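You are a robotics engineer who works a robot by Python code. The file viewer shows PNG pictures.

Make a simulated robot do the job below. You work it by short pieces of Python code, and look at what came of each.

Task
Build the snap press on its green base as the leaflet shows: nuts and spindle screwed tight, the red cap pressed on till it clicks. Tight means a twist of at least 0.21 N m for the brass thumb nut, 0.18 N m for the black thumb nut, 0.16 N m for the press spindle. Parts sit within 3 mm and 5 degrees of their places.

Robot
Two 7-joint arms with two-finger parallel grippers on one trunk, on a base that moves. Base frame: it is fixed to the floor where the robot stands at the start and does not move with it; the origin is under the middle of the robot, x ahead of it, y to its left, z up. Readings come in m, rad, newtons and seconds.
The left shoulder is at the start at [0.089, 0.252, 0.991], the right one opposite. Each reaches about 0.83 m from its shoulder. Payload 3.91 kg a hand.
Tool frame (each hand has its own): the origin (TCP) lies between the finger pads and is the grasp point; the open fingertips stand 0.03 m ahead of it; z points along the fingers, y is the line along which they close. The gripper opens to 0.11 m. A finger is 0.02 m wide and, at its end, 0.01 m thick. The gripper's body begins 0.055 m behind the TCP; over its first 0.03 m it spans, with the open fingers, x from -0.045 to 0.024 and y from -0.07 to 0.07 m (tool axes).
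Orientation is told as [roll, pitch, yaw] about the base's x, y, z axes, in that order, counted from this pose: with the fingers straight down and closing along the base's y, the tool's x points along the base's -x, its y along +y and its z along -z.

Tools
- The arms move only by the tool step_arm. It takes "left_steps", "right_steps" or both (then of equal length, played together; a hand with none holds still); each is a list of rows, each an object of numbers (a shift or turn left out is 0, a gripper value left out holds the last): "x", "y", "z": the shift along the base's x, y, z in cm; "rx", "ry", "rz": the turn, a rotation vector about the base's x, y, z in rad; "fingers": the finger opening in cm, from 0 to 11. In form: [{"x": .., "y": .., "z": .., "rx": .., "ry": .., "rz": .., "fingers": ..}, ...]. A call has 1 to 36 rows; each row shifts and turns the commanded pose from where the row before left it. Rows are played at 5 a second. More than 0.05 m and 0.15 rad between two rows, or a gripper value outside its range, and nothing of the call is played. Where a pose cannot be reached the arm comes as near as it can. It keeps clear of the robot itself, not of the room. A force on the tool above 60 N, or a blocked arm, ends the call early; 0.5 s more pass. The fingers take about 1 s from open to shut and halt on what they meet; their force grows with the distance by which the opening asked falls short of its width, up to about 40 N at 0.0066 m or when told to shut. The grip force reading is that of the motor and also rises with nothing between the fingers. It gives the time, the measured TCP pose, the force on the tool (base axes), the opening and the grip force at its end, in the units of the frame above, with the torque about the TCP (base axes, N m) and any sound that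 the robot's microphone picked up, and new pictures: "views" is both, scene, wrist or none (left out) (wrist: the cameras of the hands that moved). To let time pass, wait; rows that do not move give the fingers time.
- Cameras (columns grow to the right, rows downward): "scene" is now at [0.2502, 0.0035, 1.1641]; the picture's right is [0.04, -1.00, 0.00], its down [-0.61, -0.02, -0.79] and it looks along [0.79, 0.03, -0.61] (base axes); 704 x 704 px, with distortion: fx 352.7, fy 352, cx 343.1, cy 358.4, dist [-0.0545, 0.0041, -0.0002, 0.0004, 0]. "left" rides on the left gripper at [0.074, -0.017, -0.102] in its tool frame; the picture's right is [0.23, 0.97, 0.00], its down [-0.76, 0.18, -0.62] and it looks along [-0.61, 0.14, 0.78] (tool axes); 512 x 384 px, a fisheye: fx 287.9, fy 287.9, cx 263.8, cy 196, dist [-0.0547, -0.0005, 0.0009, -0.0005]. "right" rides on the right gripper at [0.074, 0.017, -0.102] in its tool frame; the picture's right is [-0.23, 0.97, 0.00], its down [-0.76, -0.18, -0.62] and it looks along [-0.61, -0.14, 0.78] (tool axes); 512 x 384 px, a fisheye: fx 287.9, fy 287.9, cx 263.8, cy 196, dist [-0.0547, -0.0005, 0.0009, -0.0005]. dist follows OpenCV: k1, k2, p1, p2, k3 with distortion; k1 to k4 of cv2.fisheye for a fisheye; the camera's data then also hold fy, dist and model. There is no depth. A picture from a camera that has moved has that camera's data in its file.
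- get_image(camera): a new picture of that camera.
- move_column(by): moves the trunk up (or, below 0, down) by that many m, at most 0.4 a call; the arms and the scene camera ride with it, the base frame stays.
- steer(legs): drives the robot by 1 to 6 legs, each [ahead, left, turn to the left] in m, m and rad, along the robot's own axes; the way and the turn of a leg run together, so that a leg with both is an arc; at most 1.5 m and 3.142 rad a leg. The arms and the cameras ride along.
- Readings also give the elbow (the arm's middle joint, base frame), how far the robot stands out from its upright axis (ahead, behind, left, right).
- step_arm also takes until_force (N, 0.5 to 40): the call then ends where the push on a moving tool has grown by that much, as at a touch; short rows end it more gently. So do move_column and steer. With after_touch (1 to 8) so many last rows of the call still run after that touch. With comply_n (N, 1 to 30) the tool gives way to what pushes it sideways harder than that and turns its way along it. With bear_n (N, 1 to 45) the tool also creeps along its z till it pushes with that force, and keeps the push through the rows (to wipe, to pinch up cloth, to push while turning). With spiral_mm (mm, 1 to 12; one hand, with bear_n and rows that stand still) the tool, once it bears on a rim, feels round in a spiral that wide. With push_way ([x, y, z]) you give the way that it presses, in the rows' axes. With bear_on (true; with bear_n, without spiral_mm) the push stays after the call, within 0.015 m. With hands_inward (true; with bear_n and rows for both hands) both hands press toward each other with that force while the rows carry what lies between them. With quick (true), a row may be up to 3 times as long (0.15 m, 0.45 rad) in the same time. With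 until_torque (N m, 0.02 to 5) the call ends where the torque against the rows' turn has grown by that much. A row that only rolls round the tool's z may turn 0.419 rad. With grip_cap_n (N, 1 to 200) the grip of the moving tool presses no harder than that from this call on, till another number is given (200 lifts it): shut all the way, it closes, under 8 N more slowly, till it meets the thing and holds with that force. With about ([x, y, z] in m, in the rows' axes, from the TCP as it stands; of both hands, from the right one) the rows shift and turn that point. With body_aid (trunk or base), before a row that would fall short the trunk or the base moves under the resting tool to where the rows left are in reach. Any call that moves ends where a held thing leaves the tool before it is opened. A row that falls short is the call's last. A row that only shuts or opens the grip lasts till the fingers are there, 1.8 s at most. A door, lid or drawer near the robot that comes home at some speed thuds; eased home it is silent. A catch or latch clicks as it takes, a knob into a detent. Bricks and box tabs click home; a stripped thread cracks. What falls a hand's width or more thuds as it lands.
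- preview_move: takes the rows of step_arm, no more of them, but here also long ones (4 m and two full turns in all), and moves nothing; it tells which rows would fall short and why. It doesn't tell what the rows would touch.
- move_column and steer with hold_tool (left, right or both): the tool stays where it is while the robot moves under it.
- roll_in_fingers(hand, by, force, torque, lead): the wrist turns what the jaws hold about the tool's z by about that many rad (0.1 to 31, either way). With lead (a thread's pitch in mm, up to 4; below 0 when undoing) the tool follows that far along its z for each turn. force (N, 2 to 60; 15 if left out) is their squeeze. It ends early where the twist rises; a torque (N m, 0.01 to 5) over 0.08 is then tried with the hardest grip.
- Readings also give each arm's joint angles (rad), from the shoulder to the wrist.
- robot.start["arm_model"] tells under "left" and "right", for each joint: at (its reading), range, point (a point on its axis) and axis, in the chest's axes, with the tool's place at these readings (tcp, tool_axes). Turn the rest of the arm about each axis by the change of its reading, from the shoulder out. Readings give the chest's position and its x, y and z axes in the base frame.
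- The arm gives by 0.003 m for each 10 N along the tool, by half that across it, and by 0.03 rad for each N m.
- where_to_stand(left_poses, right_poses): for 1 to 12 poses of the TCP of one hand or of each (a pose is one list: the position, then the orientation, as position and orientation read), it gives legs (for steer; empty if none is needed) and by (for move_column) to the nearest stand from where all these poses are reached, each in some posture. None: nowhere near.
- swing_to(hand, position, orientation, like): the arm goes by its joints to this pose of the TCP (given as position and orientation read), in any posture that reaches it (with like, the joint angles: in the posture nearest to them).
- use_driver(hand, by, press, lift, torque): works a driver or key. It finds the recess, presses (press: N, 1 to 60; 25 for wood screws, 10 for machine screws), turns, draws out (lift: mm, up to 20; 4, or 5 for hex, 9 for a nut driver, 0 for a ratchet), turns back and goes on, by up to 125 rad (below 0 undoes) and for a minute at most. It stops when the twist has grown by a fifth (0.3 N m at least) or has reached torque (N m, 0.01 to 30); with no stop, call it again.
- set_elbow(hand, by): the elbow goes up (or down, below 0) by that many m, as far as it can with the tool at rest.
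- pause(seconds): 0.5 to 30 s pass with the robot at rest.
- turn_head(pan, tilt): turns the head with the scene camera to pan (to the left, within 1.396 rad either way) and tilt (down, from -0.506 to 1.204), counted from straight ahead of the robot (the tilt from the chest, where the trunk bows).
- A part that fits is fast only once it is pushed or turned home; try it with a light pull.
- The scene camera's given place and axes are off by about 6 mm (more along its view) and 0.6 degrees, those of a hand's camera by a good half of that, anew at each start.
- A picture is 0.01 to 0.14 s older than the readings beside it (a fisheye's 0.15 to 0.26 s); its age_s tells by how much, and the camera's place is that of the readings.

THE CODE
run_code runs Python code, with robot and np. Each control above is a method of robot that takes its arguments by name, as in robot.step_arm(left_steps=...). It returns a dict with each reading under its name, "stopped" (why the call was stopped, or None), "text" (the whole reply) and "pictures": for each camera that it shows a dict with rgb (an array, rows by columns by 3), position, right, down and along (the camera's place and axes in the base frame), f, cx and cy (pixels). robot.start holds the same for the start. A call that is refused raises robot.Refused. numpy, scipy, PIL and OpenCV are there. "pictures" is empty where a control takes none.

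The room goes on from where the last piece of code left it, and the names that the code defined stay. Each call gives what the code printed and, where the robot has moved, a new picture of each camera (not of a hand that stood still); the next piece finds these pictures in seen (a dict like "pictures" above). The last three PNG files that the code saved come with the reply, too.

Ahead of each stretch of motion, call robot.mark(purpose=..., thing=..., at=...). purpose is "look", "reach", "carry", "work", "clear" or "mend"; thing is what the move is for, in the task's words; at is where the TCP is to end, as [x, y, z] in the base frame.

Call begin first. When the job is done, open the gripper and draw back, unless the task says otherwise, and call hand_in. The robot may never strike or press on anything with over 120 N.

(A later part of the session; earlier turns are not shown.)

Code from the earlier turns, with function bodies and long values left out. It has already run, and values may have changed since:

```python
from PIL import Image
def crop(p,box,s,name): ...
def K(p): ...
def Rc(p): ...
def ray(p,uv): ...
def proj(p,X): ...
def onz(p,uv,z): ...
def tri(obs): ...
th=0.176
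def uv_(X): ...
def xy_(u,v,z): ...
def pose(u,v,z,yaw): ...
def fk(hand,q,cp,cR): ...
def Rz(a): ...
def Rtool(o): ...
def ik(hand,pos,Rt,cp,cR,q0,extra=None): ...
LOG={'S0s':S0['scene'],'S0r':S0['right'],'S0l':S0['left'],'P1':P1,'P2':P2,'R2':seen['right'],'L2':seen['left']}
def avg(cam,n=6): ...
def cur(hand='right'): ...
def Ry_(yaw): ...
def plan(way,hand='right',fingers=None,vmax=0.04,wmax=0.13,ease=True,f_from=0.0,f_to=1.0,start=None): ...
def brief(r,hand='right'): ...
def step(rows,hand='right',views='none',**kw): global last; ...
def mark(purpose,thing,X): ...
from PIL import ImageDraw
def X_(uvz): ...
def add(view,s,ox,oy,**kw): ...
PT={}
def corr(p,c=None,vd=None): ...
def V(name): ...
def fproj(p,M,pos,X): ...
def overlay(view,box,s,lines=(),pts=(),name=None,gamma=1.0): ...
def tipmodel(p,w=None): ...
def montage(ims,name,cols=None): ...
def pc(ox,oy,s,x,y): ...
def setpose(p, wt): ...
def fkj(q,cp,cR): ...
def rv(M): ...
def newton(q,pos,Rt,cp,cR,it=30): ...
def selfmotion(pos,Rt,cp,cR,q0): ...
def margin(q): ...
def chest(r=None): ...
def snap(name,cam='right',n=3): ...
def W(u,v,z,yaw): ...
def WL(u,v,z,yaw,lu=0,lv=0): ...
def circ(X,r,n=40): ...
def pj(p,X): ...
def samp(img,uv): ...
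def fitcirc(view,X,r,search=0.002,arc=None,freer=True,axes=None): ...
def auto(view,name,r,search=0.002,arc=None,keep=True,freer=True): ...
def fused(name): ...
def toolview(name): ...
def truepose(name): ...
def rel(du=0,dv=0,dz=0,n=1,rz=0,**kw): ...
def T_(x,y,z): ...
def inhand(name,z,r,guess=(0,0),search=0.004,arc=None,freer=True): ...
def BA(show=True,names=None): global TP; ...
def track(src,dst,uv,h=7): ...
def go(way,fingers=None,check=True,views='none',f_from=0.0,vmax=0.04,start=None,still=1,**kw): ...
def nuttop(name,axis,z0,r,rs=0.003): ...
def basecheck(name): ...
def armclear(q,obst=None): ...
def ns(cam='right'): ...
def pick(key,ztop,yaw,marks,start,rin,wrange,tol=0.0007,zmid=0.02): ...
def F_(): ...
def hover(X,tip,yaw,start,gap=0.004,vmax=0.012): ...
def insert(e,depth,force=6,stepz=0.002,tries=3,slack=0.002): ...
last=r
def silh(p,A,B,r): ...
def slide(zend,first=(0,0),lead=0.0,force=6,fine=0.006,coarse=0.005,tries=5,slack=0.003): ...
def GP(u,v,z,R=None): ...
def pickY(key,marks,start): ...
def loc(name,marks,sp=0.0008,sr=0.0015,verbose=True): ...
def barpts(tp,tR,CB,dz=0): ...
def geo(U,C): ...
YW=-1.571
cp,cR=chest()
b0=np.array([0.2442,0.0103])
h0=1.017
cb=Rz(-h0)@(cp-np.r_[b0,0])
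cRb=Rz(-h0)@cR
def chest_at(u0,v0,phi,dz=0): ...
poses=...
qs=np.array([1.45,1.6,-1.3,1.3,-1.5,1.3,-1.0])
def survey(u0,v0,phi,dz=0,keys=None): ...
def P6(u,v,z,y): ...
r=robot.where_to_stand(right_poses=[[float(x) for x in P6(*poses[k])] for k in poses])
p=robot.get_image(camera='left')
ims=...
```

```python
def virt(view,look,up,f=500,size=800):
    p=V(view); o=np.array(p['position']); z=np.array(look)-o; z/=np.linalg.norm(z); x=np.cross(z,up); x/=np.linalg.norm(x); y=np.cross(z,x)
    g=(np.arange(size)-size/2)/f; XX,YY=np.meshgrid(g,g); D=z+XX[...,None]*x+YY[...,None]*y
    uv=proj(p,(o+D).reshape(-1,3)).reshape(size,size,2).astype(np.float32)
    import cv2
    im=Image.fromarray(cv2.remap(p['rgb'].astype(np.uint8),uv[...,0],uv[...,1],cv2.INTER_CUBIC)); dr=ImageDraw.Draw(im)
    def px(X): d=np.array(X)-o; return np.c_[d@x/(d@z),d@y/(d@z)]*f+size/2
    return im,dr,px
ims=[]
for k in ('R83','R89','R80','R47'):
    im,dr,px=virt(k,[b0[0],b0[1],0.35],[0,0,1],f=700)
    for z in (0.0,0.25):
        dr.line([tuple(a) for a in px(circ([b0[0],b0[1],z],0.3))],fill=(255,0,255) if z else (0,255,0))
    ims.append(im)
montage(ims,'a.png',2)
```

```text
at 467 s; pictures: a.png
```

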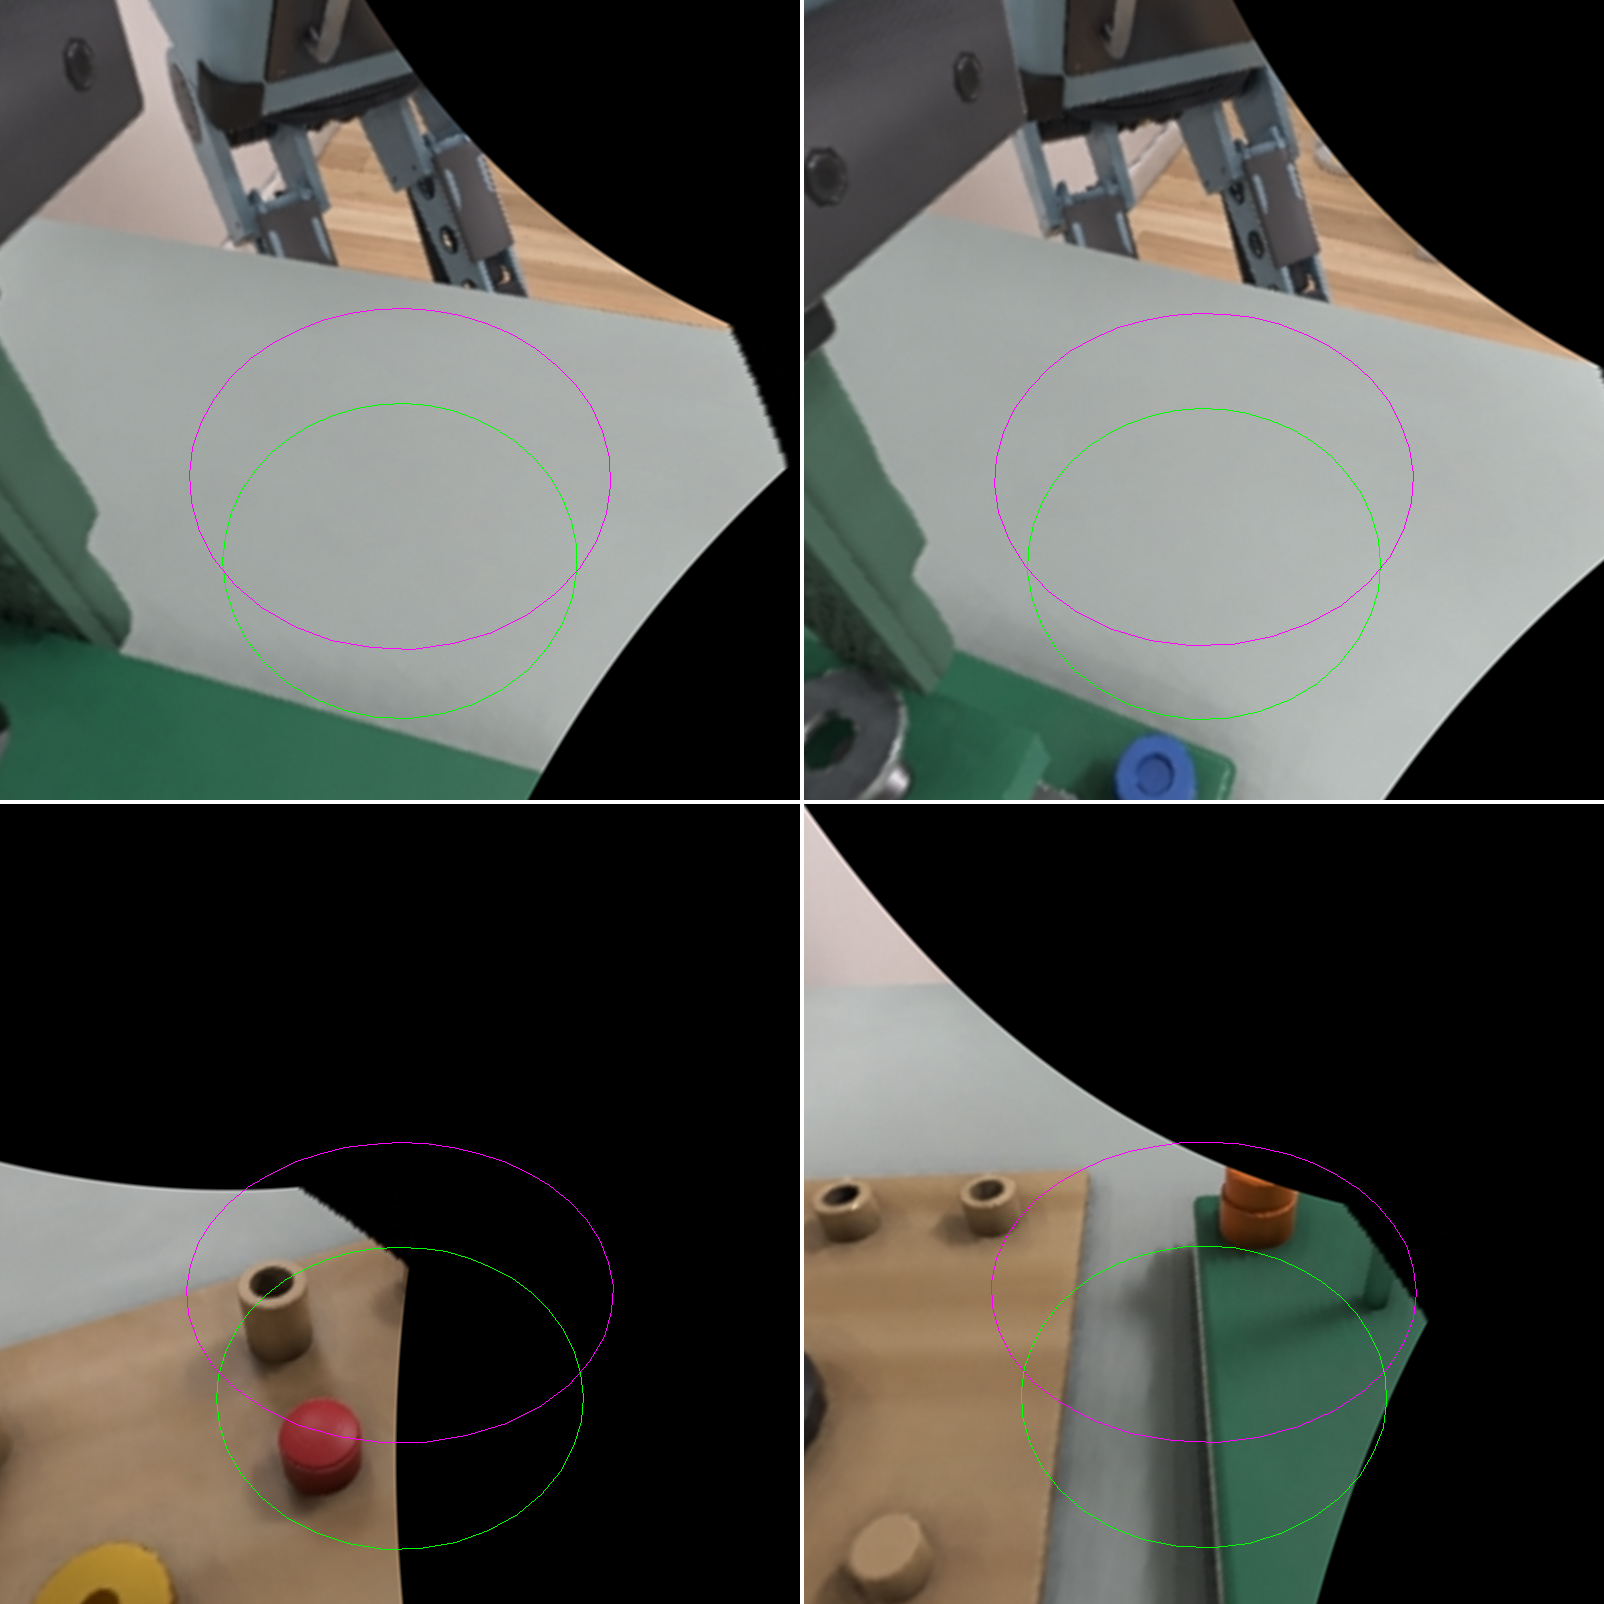

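```python
survey(0.243,-0.14,0.84,keys=['washR','washRup'])
survey(0.248,-0.135,0.84,keys=['washR','washRup'])
survey(0.22,0.0,0.65,keys=['brassR','spin','spinUp','rodL','rodR','top'])
survey(0.20,0.02,0.60,keys=['brassR','spin','spinUp','rodL','rodR','top'])
```

```text
stand 0.243 -0.14 0.84 shoulder [ 0.479 -0.257  1.103]
   washR e(0.75 -0.413 0.98) q2 1.09 q4 0.62 q6 1.69 | e(0.74 -0.457 1.05) q2 1.43 q4 0.62 q6 1.36 | e(0.75 -0.451 1.08) q2 1.53 q4 0.62 q6 1.23 | e(0.79 -0.372 1.10) q2 1.14 q4 0.62 q6 1.10
   washRup e(0.73 -0.470 1.08) q2 1.64 q4 0.71 q6 1.43 | e(0.74 -0.467 1.10) q2 1.61 q4 0.71 q6 1.34 | e(0.80 -0.344 1.13) q2 2.12 q4 0.71 q6 1.22 | e(0.78 -0.400 1.15) q2 1.94 q4 0.71 q6 1.10
stand 0.248 -0.135 0.84 shoulder [ 0.484 -0.252  1.103]
   washR e(0.75 -0.411 0.98) q2 1.08 q4 0.65 q6 1.70 | e(0.74 -0.457 1.06) q2 1.48 q4 0.65 q6 1.30 | e(0.75 -0.452 1.08) q2 1.55 q4 0.65 q6 1.22 | e(0.80 -0.371 1.11) q2 1.16 q4 0.65 q6 1.08
   washRup e(0.73 -0.472 1.07) q2 1.68 q4 0.74 q6 1.46 | e(0.74 -0.467 1.10) q2 1.63 q4 0.74 q6 1.34 | e(0.80 -0.343 1.13) q2 2.11 q4 0.74 q6 1.19 | e(0.78 -0.397 1.16) q2 1.94 q4 0.74 q6 1.08
stand 0.22 0.0 0.65 shoulder [ 0.43  -0.159  1.103]
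   brassR e(0.48 -0.448 0.94) q2 2.34 q4 1.50 q6 1.78 | e(0.75 -0.252 1.14) q2 2.30 q4 1.50 q6 1.03 | e(0.58 -0.436 1.22) q2 2.04 q4 1.50 q6 0.68 | e(0.64 -0.381 1.23) q2 2.08 q4 1.50 q6 0.56
   spin e(0.47 -0.448 0.94) q2 2.34 q4 1.88 q6 1.88 | e(0.52 -0.469 1.19) q2 2.11 q4 1.88 q6 0.97 | e(0.69 -0.260 1.28) q2 2.42 q4 1.88 q6 0.48 | e(0.65 -0.320 1.29) q2 2.32 q4 1.88 q6 0.39
   spinUp e(0.48 -0.469 0.99) q2 2.23 q4 1.91 q6 1.92 | e(0.48 -0.481 1.18) q2 2.19 q4 1.91 q6 1.27 | e(0.56 -0.379 1.32) q2 2.36 q4 1.91 q6 0.67 | e(0.62 -0.299 1.34) q2 2.48 q4 1.91 q6 0.54
   rodL e(0.75 -0.154 1.02) q2 0.68 q4 1.58 q6 1.95 | e(0.76 -0.175 1.10) q2 0.79 q4 1.58 q6 1.65 | e(0.76 -0.169 1.18) q2 0.74 q4 1.58 q6 1.38 | e(0.73 -0.133 1.26) q2 0.55 q4 1.58 q6 1.08
   rodR e(0.73 -0.286 1.04) q2 1.08 q4 1.86 q6 1.95 | e(0.73 -0.303 1.10) q2 1.18 q4 1.86 q6 1.72 | e(0.73 -0.304 1.15) q2 1.17 q4 1.86 q6 1.54 | e(0.71 -0.288 1.23) q2 1.02 q4 1.86 q6 1.29
   top e(0.76 -0.224 1.08) q2 0.92 q4 1.71 q6 1.94 | e(0.75 -0.239 1.14) q2 0.97 q4 1.71 q6 1.72 | e(0.74 -0.239 1.20) q2 0.93 q4 1.71 q6 1.51 | e(0.71 -0.216 1.27) q2 0.76 q4 1.71 q6 1.25
stand 0.2 0.02 0.6 shoulder [ 0.401 -0.149  1.103]
   brassR e(0.47 -0.448 0.97) q2 2.19 q4 1.36 q6 1.68 | e(0.50 -0.466 1.13) q2 1.96 q4 1.36 q6 1.06 | e(0.56 -0.426 1.20) q2 1.95 q4 1.36 q6 0.76 | e(0.62 -0.371 1.22) q2 2.04 q4 1.36 q6 0.65
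   spin e(0.47 -0.448 0.97) q2 2.20 q4 1.76 q6 1.78 | e(0.51 -0.460 1.17) q2 2.00 q4 1.76 q6 1.04 | e(0.59 -0.372 1.27) q2 2.17 q4 1.76 q6 0.56 | e(0.63 -0.309 1.28) q2 2.31 q4 1.76 q6 0.47
   spinUp e(0.48 -0.452 0.99) q2 2.14 q4 1.79 q6 1.94 | e(0.47 -0.472 1.15) q2 2.06 q4 1.79 q6 1.36 | e(0.54 -0.382 1.30) q2 2.27 q4 1.79 q6 0.76 | e(0.61 -0.291 1.33) q2 2.45 q4 1.79 q6 0.60
   rodL e(0.73 -0.146 1.02) q2 0.64 q4 1.49 q6 1.94 | e(0.73 -0.167 1.10) q2 0.74 q4 1.49 q6 1.64 | e(0.73 -0.160 1.18) q2 0.70 q4 1.49 q6 1.38 | e(0.70 -0.127 1.25) q2 0.53 q4 1.49 q6 1.11
   rodR e(0.71 -0.276 1.05) q2 1.04 q4 1.76 q6 1.93 | e(0.70 -0.292 1.11) q2 1.13 q4 1.76 q6 1.72 | e(0.70 -0.292 1.16) q2 1.11 q4 1.76 q6 1.52 | e(0.69 -0.275 1.23) q2 0.97 q4 1.76 q6 1.29
   top e(0.73 -0.215 1.08) q2 0.88 q4 1.62 q6 1.93 | e(0.72 -0.229 1.14) q2 0.92 q4 1.62 q6 1.71 | e(0.71 -0.228 1.20) q2 0.88 q4 1.62 q6 1.50 | e(0.69 -0.206 1.27) q2 0.73 q4 1.62 q6 1.27
at 467 s; pictures: none, as the robot has not moved
```

```python
mark('clear','washer',xy_(0.834,0.126,0.965))
step([dict(fingers=3.05)])
X=uv_(PT['washR']); mark('reach','washer',xy_(X[0],X[1],0.798))
go([W(0.835,0.125,0.962,YW),W(0.90,0.02,0.975,YW),W(0.985,-0.24,0.93,YW),W(1.005,-0.35,0.875,YW)],vmax=0.04)
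def drive(u1,v1,phi1,**kw):
    global last
    x,y,h=last['robot x, y, heading']; D=(Rz(-h)@(xy_(u1,v1,0)-[x,y,0]))[:2]; a=phi1+th-h
    if abs(a)>1e-3: D=Rz(-a/2)[:2,:2]@D*(a/2)/np.sin(a/2)
    else: a=0.0
    r=robot.steer(legs=[[float(D[0]),float(D[1]),float(a)]],**kw); last=r; brief(r); x,y,h=r['robot x, y, heading']; print('stand',uv_([x,y,0])[:2],h-th); return r
drive(0.243,-0.14,0.841)
n=ns(); ps=ns('scene')
overlay(n,(0,0,512,384),2.5,lines=[circ(PT['washR'],.012),[xy_(u,-0.585,0.755) for u in np.linspace(0.7,1.19,20)]],name='a.png');
```

```text
t 467.9 uvz [0.834  0.1262 0.9322] ori [ 0.     0.003 -1.57 ] F(uvz) [ 0.2  0.1 -0.3] T [-0.02  0.   -0.02] w 0.0307 gf 0.0
   q [1.822, 0.991, -1.161, 1.78, -1.676, 1.78, 0.016] elbow [ 0.81  -0.176  1.061] chest z 1.1125 stopped: None
   >> right joints allow a turn about the tool's z of: [2.967, -2.967]
t 471.8 uvz [ 1.004  -0.3504  0.8796] ori [-0.002  0.004 -1.57 ] F(uvz) [0.3 0.4 0.4] T [ 0.02  0.03 -0.01] w 0.0307 gf 0.0
   q [1.614, 1.775, -1.365, 1.189, -1.382, 1.368, -1.328] elbow [ 0.703 -0.391  1.125] chest z 1.1121 stopped: None
   >> right joints allow a turn about the tool's z of: [4.363, -1.571]
t 473.7 uvz [ 1.0066 -0.4583  0.8787] ori [ 0.     0.003 -1.571] F(uvz) [ 0.2 -0.  -0.6] T [ 0.06  0.03 -0.02] w 0.0307 gf 0.1
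   q [1.614, 1.775, -1.365, 1.189, -1.382, 1.367, -1.328] elbow [ 0.706 -0.503  1.124] chest z 1.1117 stopped: None
stand [ 0.2485 -0.1413] 0.8400000000000001
at 474 s; pictures: scene, right, left, a.png
```

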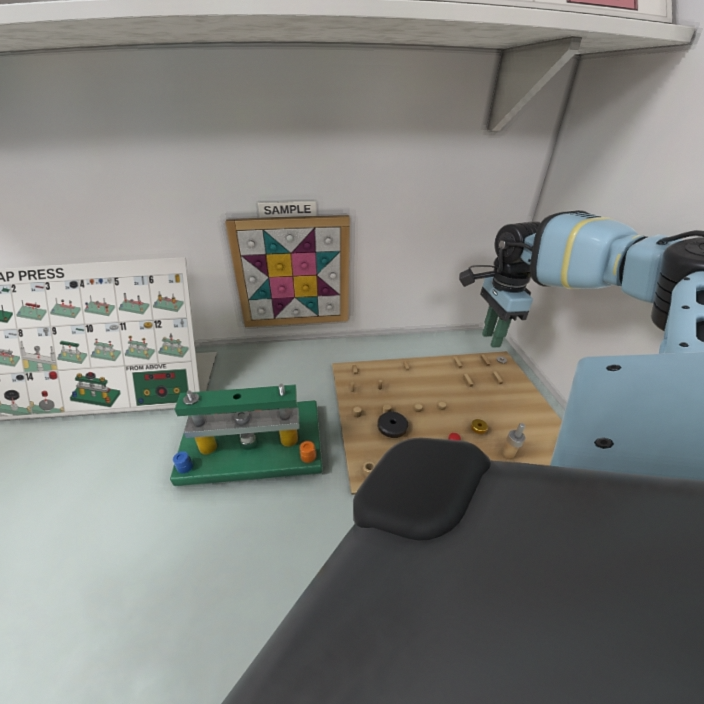

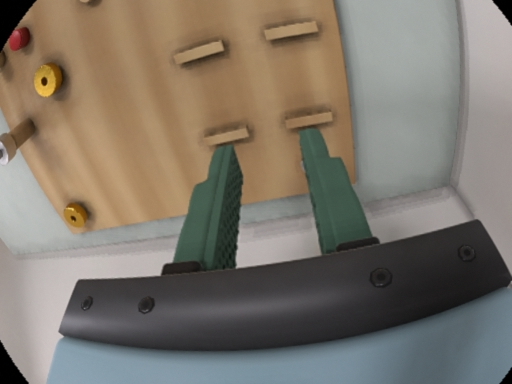

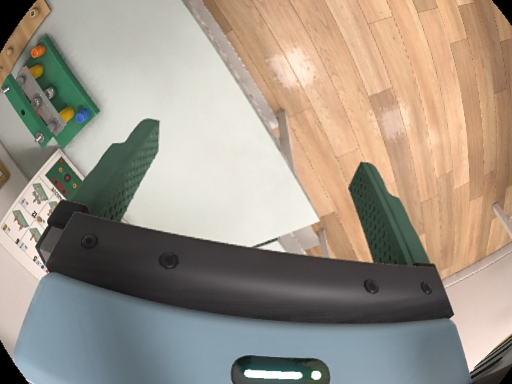

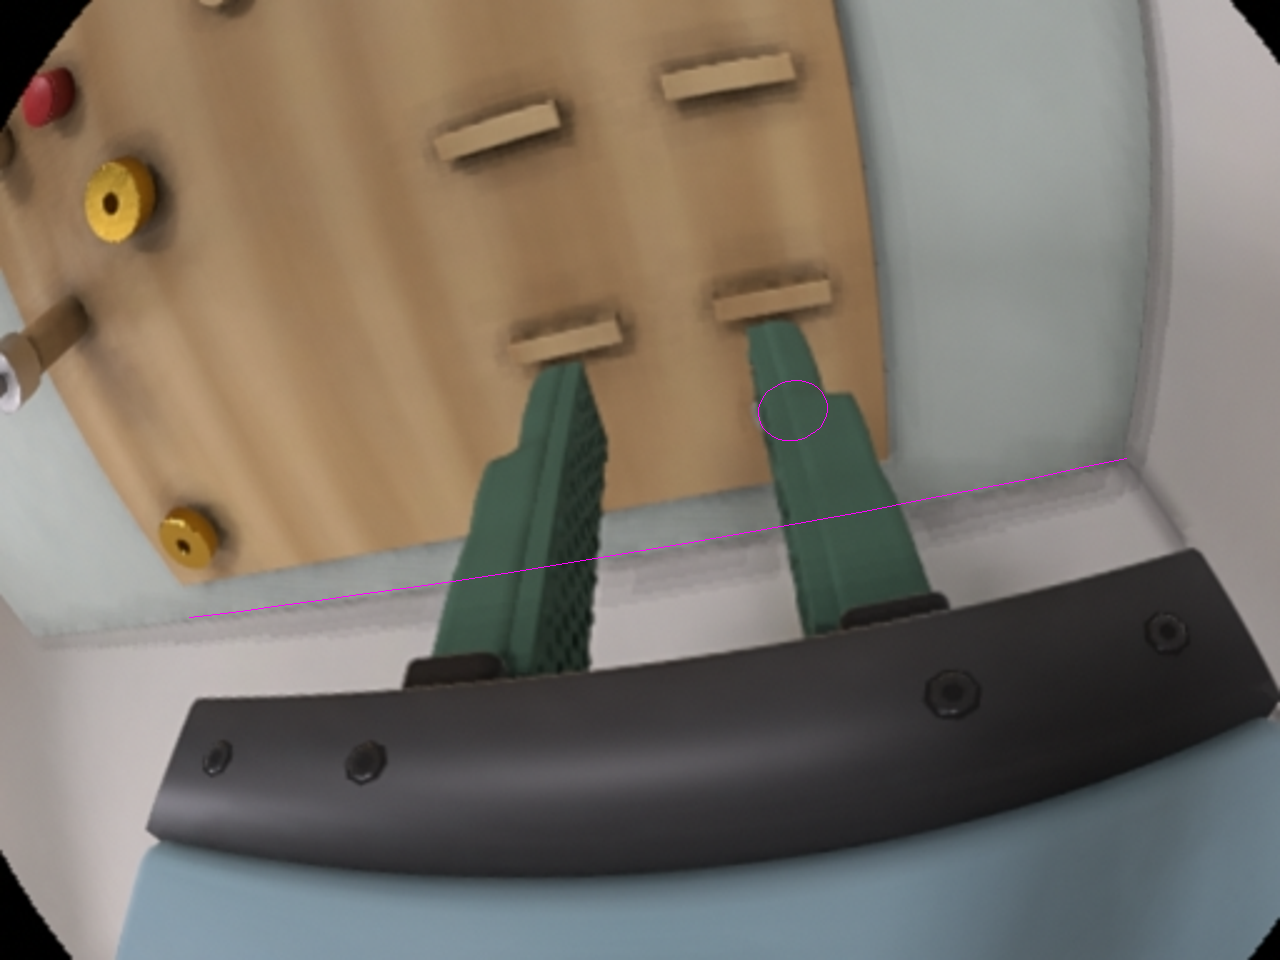

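```python
cp,cR=chest(); q0=last['right_joint angles']; LU=-0.03
for (u,v,z) in ((1.02,-0.49,0.86),(1.033,-0.515,0.835),(1.036,-0.5226,0.812)):
    S=selfmotion(*WL(u,v,z,YW,LU),cp,cR,q0); print(u,v,z,'worst wall clearance',min(armclear(q)[1] for q,e in S if margin(q)>0))
X=uv_(PT['washR'])
go([WL(1.027,-0.50,0.85,YW,LU),WL(X[0],X[1]+0.001,0.815,YW,LU)],vmax=0.015,still=2,until_force=5)
print(armclear(last['right_joint angles']))
n=ns(); tp,tR=truepose(n)
C=PT['washR'].copy(); C[2]=0.7693
C2,rr,q=fitcirc(n,C,0.012,0.005); print(uv_(C2),rr,q)
C3,rr3,q=fitcirc(n,C2,0.0043,0.002); print(uv_(C3),rr3,q)
print('in tool',(tR.T@(C2-tp)*1000).round(1))
overlay(n,(190,90,350,220),9,lines=[circ(C2,rr),circ(C3,rr3)],name='b.png');
```

```text
1.02 -0.49 0.86 worst wall clearance 0.024
1.033 -0.515 0.835 worst wall clearance 0.018
1.036 -0.5226 0.812 worst wall clearance 0.017
t 478.1 uvz [ 1.0381 -0.5227  0.8155] ori [ 0.001 -0.032 -1.575] F(uvz) [-0.3 -0.6  0. ] T [-0.   -0.01  0.  ] w 0.0307 gf 0.2
   q [1.504, 1.583, -1.491, 0.723, -1.208, 1.248, -1.644] elbow [ 0.746 -0.462  1.088] chest z 1.113 stopped: None
   >> right joints allow a turn about the tool's z of: [4.538, -1.222]
({'rodR': np.float64(0.383), 'rodL': np.float64(0.487), 'tube1': np.float64(0.332), 'yel1': np.float64(0.255), 'spT': np.float64(0.185)}, np.float64(0.016))
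[ 1.0345 -0.5228  0.7693] 0.012020921166434315 0.33513843486198686
[ 1.0347 -0.5225  0.7693] 0.004434725671556244 0.4579100051925131
in tool [ 1.3 -3.2 45.9]
at 478 s; pictures: scene, right, b.png
```

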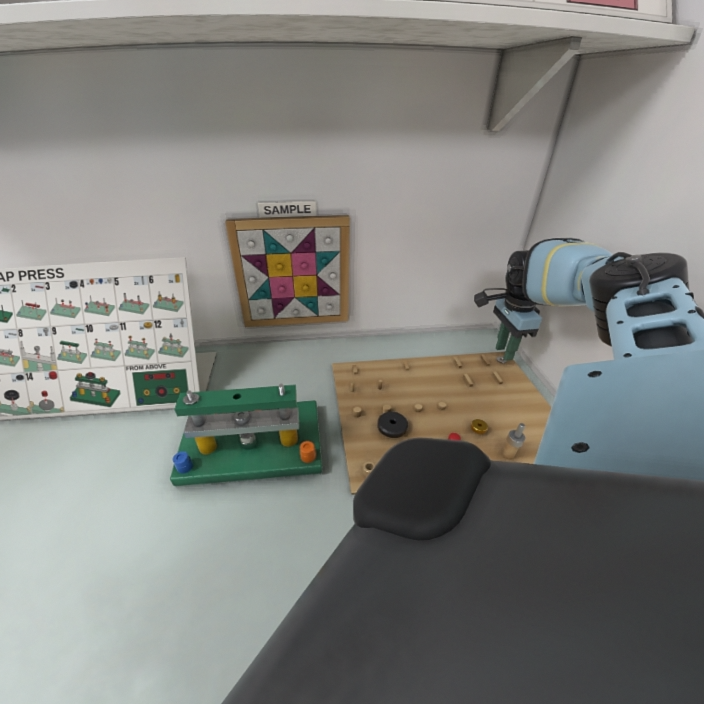

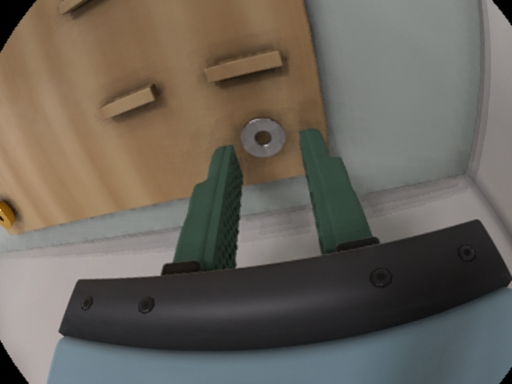

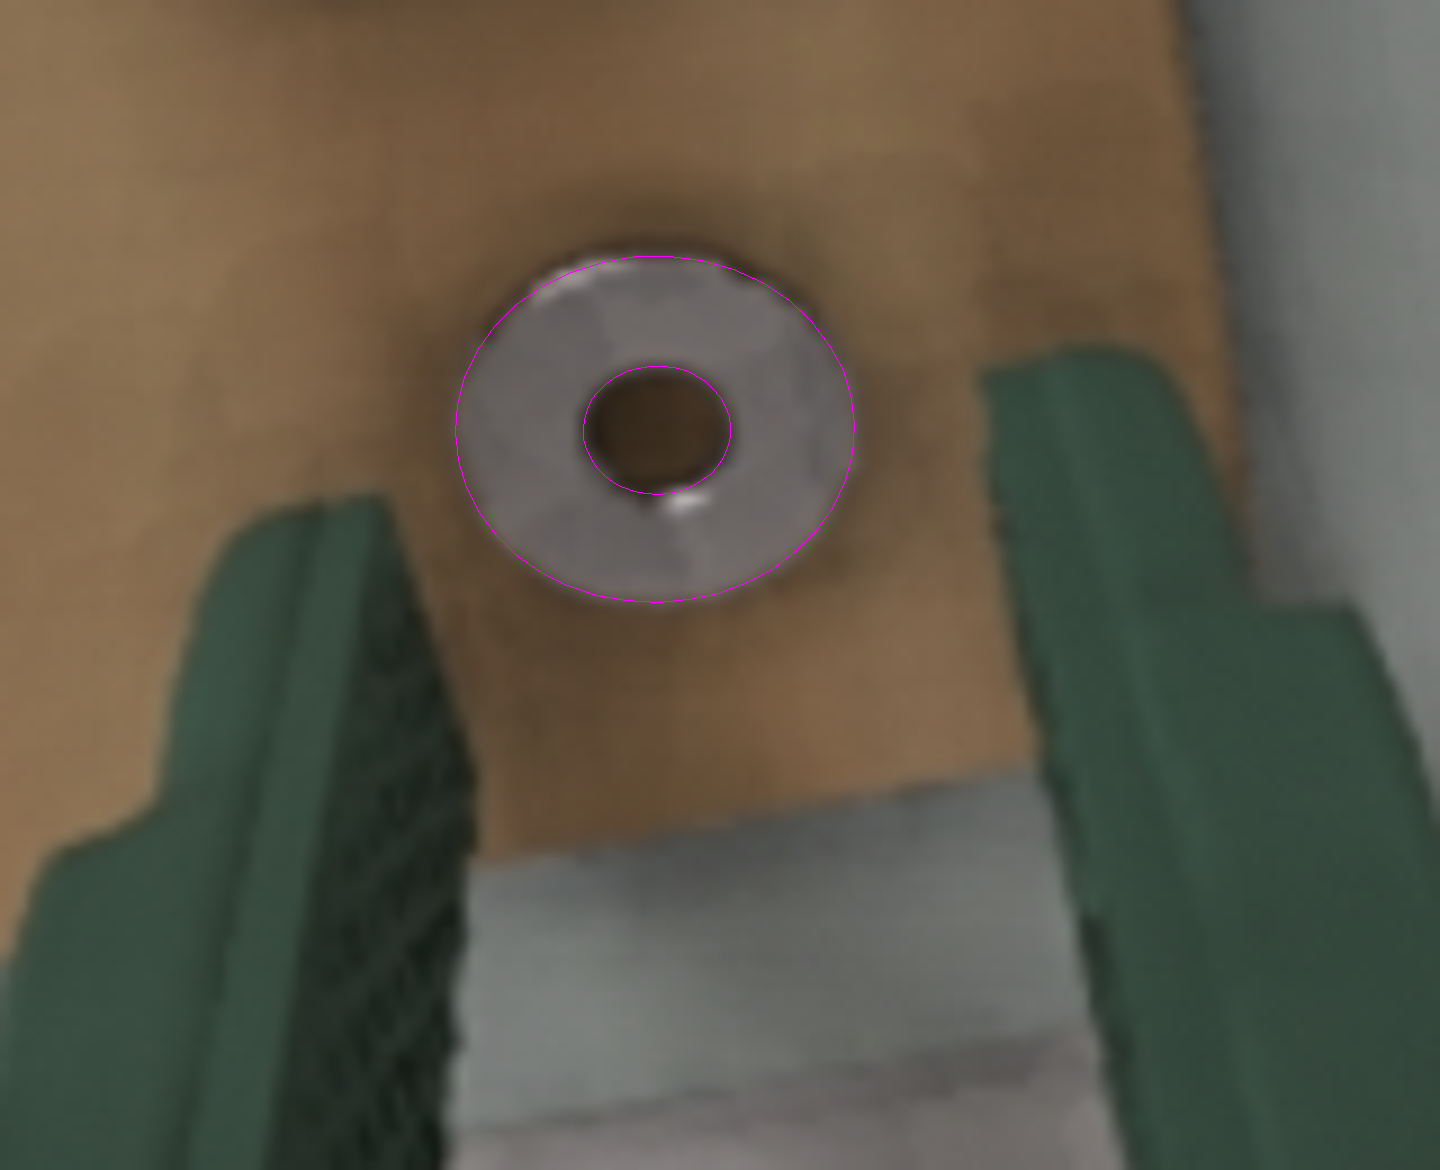

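```python
Cw=(C2+C3)/2
e=uv_(Cw-(tp+tR@[0,0,0.0285])); print(e)
r=step(rel(e[0],e[1],e[2]+0.005,n=3)+[dict(),dict()],until_force=4)
n=ns(); tp,tR=truepose(n)
C2,rr,q=fitcirc(n,Cw,0.012,0.003); C3,rr3,q=fitcirc(n,C2,0.0043,0.002); Cw=(C2+C3)/2
e=uv_(Cw-(tp+tR@[0,0,0.0285])); print(e)
if np.abs(e[:2]).max()<0.003:
    r=step(rel(e[0],e[1]*0.5,-0.001)+rel(dz=-0.009,n=10),until_force=2.5)
    n=ns(); tp,tR=truepose(n)
    HW=inhand(n,0.029,0.012,search=0.003)
overlay(toolview(n),(190,90,350,220),9,lines=[circ(HW,.012)],name='b.png');
```

```text
[-0.0031  0.0009 -0.0174]
t 479.3 uvz [ 1.0347 -0.5217  0.802 ] ori [ 0.001 -0.032 -1.575] F(uvz) [-1.   0.4  0.3] T [ 0.    0.   -0.02] w 0.0307 gf 0.0
   q [1.475, 1.578, -1.515, 0.733, -1.169, 1.21, -1.644] elbow [ 0.748 -0.462  1.088] chest z 1.1129 stopped: None
   >> right joints allow a turn about the tool's z of: [4.538, -1.222]
[ 0.0002  0.0012 -0.0041]
t 481.4 uvz [ 1.0353 -0.5203  0.7981] ori [ 0.001 -0.032 -1.575] F(uvz) [-1.4 -0.8  0.9] T [0.05 0.01 0.02] w 0.0307 gf 0.0
   q [1.466, 1.573, -1.518, 0.73, -1.159, 1.199, -1.644] elbow [ 0.747 -0.461  1.086] chest z 1.1129 stopped: stopped in row 8 (right hand): the force on the tool changed by as much as was asked; the commanded pose now lies on the row's line, as far along as the tool got
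   >> right joints allow a turn about the tool's z of: [4.538, -1.222]
   >> stopped in row 8 (right hand): the force on the tool changed by as much as was asked; the commanded pose now lies on the row's line, as far along as the tool got
in hand [-0.94  0.   29.  ] r 11.97 q 0.41
at 481 s; pictures: scene, right, b.png
```

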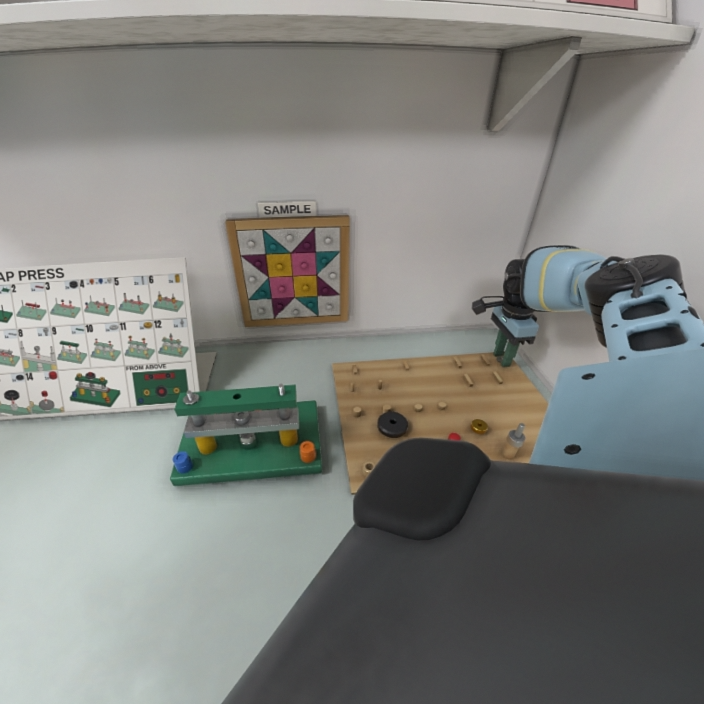

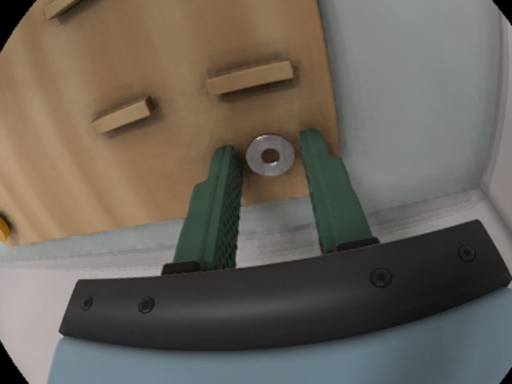

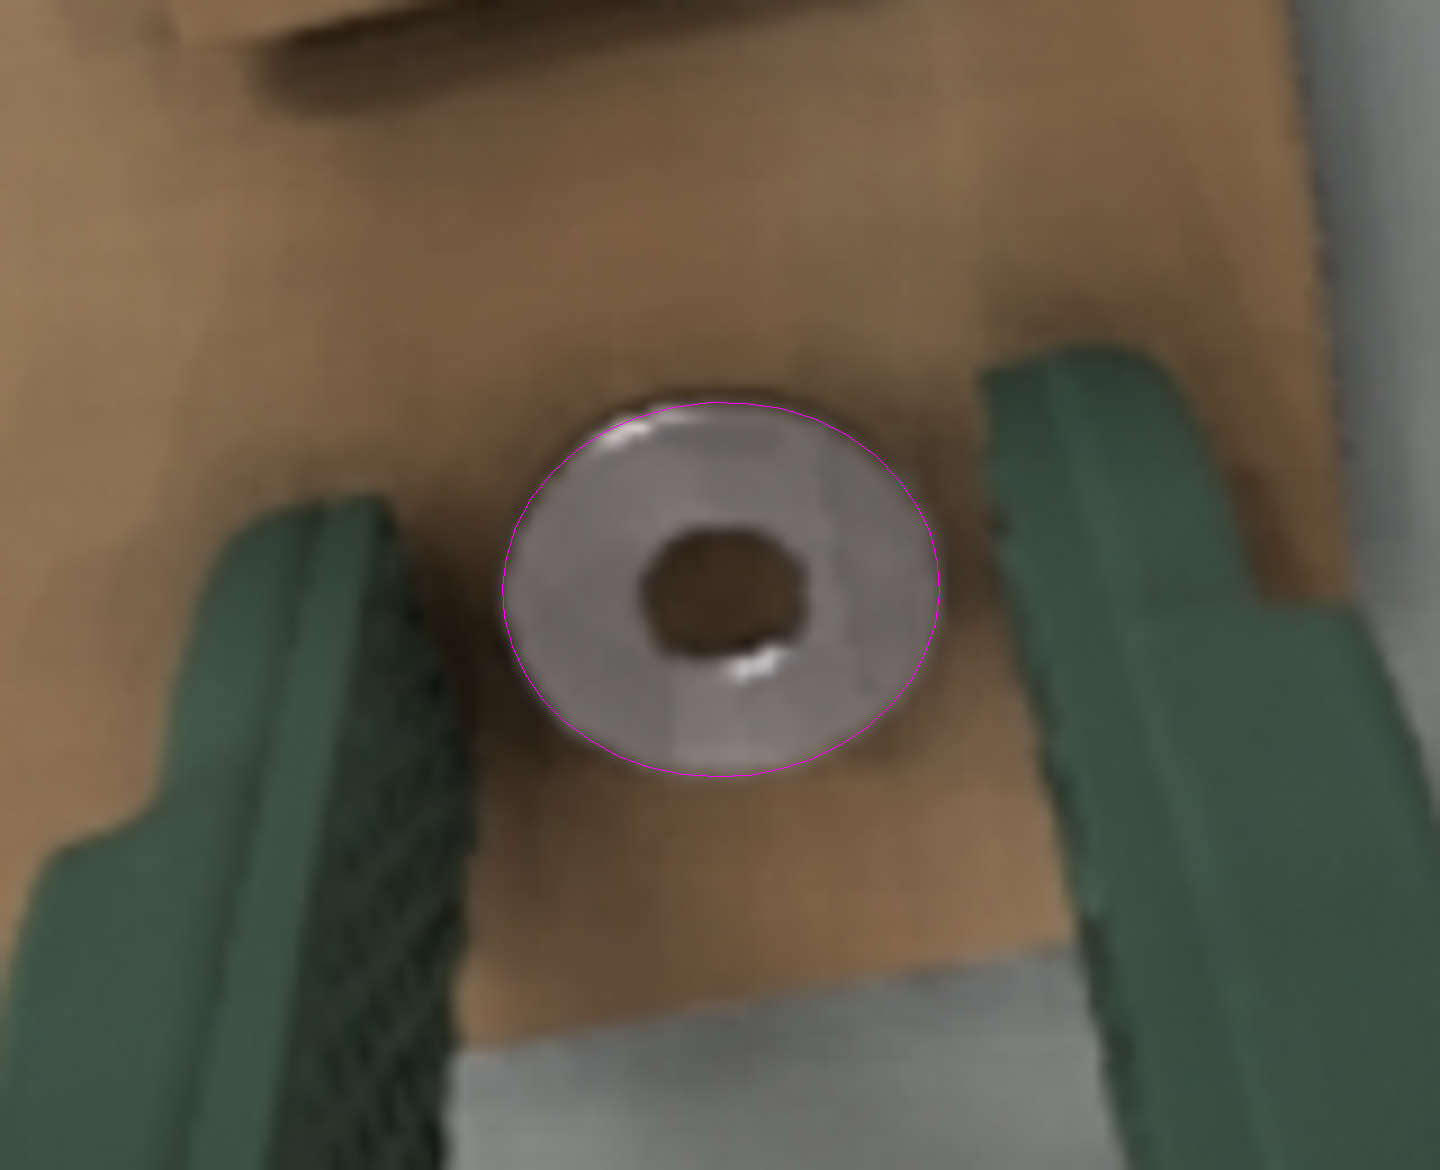

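```python
r=step(rel(0,0,-0.0005)+[dict(),dict(fingers=0.0)])
assert 0.021<r['right_width']<0.025
n=ns(); tp,tR=truepose(n)
HW=inhand(n,0.0288,0.012,search=0.003); HW2=inhand(n,0.0288,0.0042,guess=HW[:2],search=0.002)
tipW=np.r_[(HW[:2]+HW2[:2])/2,0.0308]; Rt=WL(0,0,0,YW,LU*0.7)[1]; X=PT['rodR']
end=X+[0,0,0.006]-Rt@tipW
way=[(tp+xy_(0.002,0.006,0.03),tR),WL(1.062,-0.41,0.875,YW,LU),WL(1.045,-0.23,0.945,YW,LU),WL(0.885,-0.05,0.972,YW,LU),(end+xy_(0.005,-0.003,0.008),Rt),(end,Rt)]
cp,cR=chest()
for w in way[:4]:
    S=selfmotion(*w,cp,cR,last['right_joint angles']); print('worst wall clearance',min(armclear(q)[1] for q,e in S if margin(q)>0))
mark('carry','washer',[end[0],end[1],0.932])
go(way,start=(tp,tR),vmax=0.033,still=2)
n=ns(); tp,tR=loc(n,{'studL':0.002,'studR':0.002})
HW=inhand(n,0.0288,0.012,guess=tipW[:2],search=0.002); HW2=inhand(n,0.0288,0.0042,guess=HW[:2],search=0.002)
print('err',(uv_(X-(tp+tR@tipW))*1000).round(1))
overlay(n,(190,90,350,220),9,lines=[circ(X,.003),circ(X-[0,0,.0175],.004)],name='b.png');
```

```text
t 482.4 uvz [ 1.0348 -0.5205  0.7981] ori [ 0.003 -0.03  -1.573] F(uvz) [-0.2  0.   2.7] T [-0.01  0.02 -0.04] w 0.0222 gf 40.4
   q [1.464, 1.573, -1.52, 0.73, -1.155, 1.199, -1.644] elbow [ 0.747 -0.461  1.086] chest z 1.113 stopped: None
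   >> right joints allow a turn about the tool's z of: [4.538, -1.222]
in hand [-0.74 -0.4  28.8 ] r 11.96 q 0.35
in hand [-0.67 -0.28 28.8 ] r 4.38 q 0.46
worst wall clearance 0.02
worst wall clearance 0.073
worst wall clearance 0.127
worst wall clearance 0.179
t 487.3 uvz [ 0.8314 -0.0127  0.9589] ori [ 0.    -0.022 -1.567] F(uvz) [-0.2 -0.9 -0.9] T [ 0.    0.   -0.01] w 0.0222 gf 39.8
   q [1.866, 1.065, -1.145, 1.855, -1.609, 1.845, 0.026] elbow [ 0.813 -0.305  1.075] chest z 1.1122 stopped: None
   >> right joints allow a turn about the tool's z of: [2.967, -2.967]
   studL out of view
   studR r 1.94 q 0.52 [0.8 0.1] 
loc R98 [ 0.8315 -0.0131  0.958 ] [-0.0012 -0.0228 -1.5658] res [-0.2  0.1]
in hand [-0.2  -0.24 28.8 ] r 12.02 q 0.34
in hand [-0.18 -0.22 28.8 ] r 4.01 q 0.42
err [ 2.4 -0.6 -8.1]
at 487 s; pictures: scene, right, b.png
```

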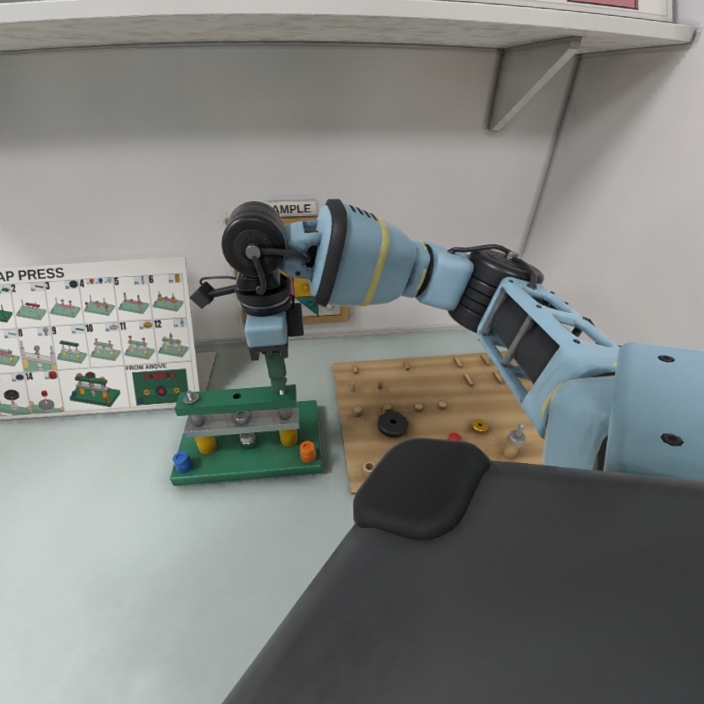

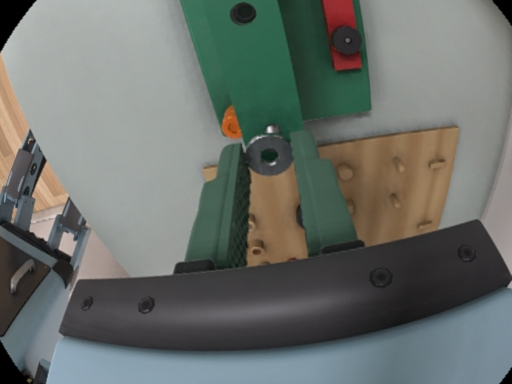

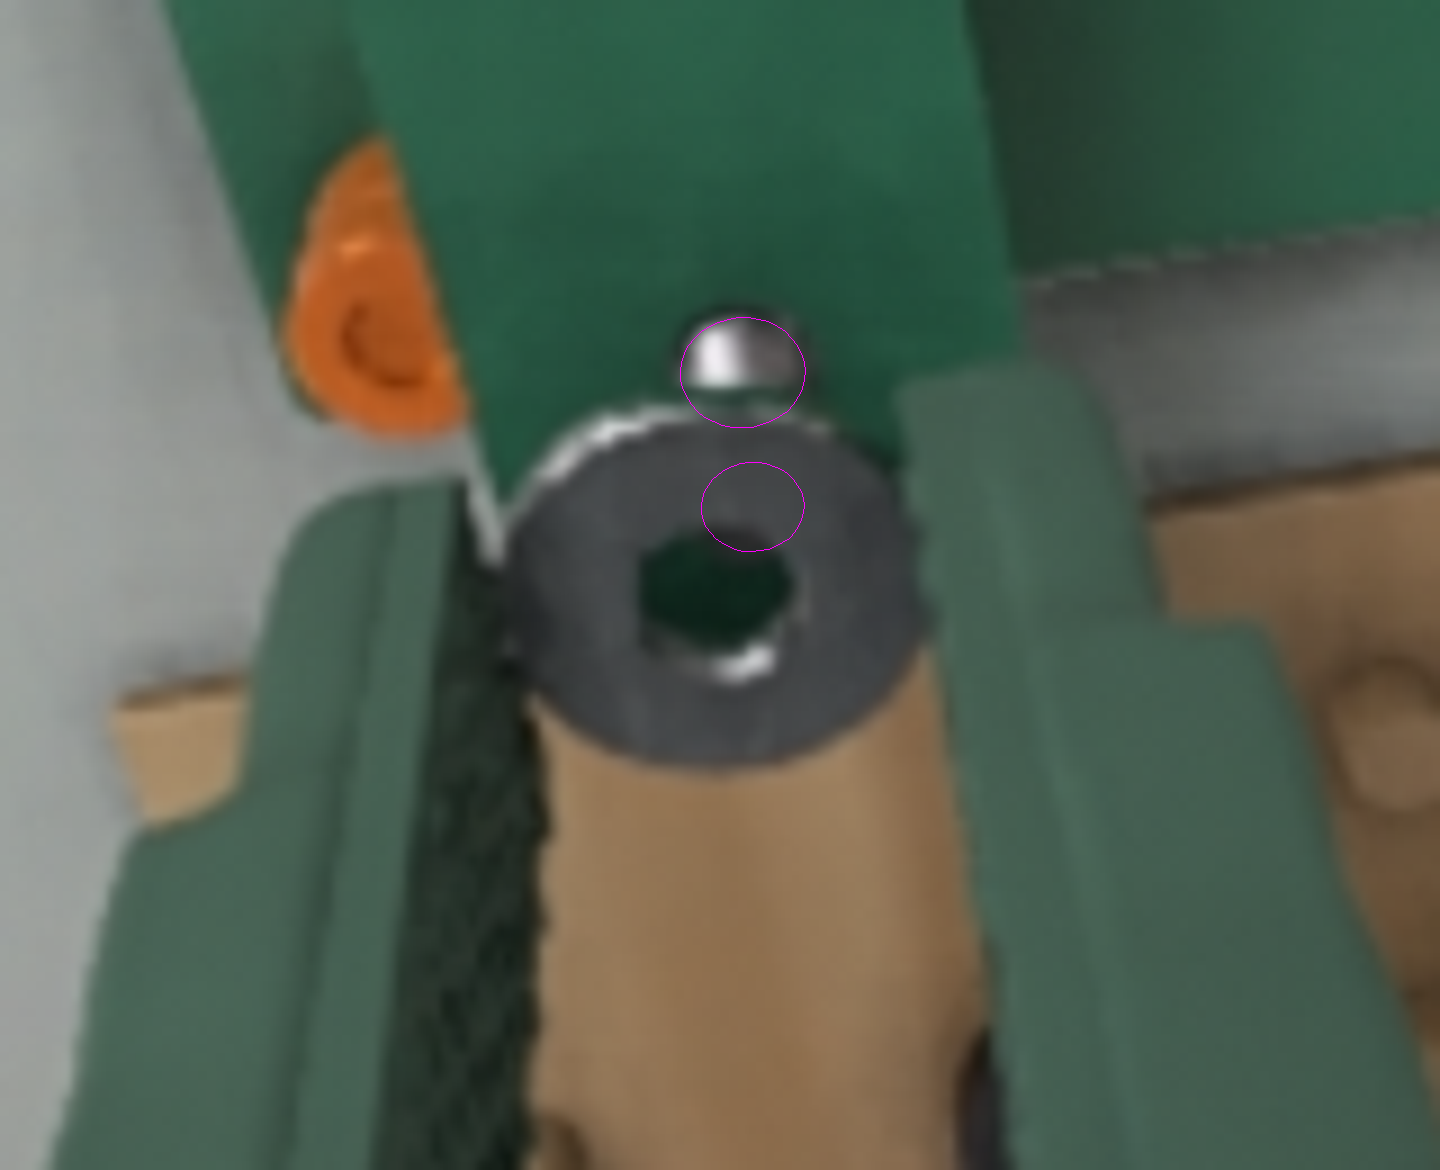

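```python
tipW=np.array([-0.0005,-0.00025,0.031])
e=uv_(X-(tp+tR@tipW))
r=step(rel(e[0],e[1],-0.003)+rel(dz=-0.003,n=2)+[dict(),dict()],until_force=3)
n=ns(); tp,tR=loc(n,{'studR':0.002}); e=uv_(X-(tp+tR@tipW)); print('err',(e*1000).round(1))
HW=inhand(n,0.0288,0.012,guess=tipW[:2],search=0.002)
overlay(n,(190,90,350,220),9,lines=[circ(X,.003)],name='b.png');
```

```text
t 488.5 uvz [ 0.835  -0.0143  0.9518] ori [ 0.    -0.022 -1.567] F(uvz) [-0.5  0.1 -0.1] T [-0.    0.03 -0.01] w 0.0222 gf 40.2
   q [1.854, 1.068, -1.148, 1.847, -1.62, 1.831, 0.01] elbow [ 0.81  -0.308  1.072] chest z 1.1122 stopped: None
   >> right joints allow a turn about the tool's z of: [2.967, -2.967]
   studR r 2.00 q 0.53 [-0.   0.2] 
loc R99 [ 0.8354 -0.0139  0.9517] [-0.001  -0.0228 -1.566 ] res [0. 0.]
err [-1.6  0.  -1.6]
in hand [-0.33 -0.56 28.8 ] r 12.06 q 0.33
at 489 s; pictures: scene, right, b.png
```

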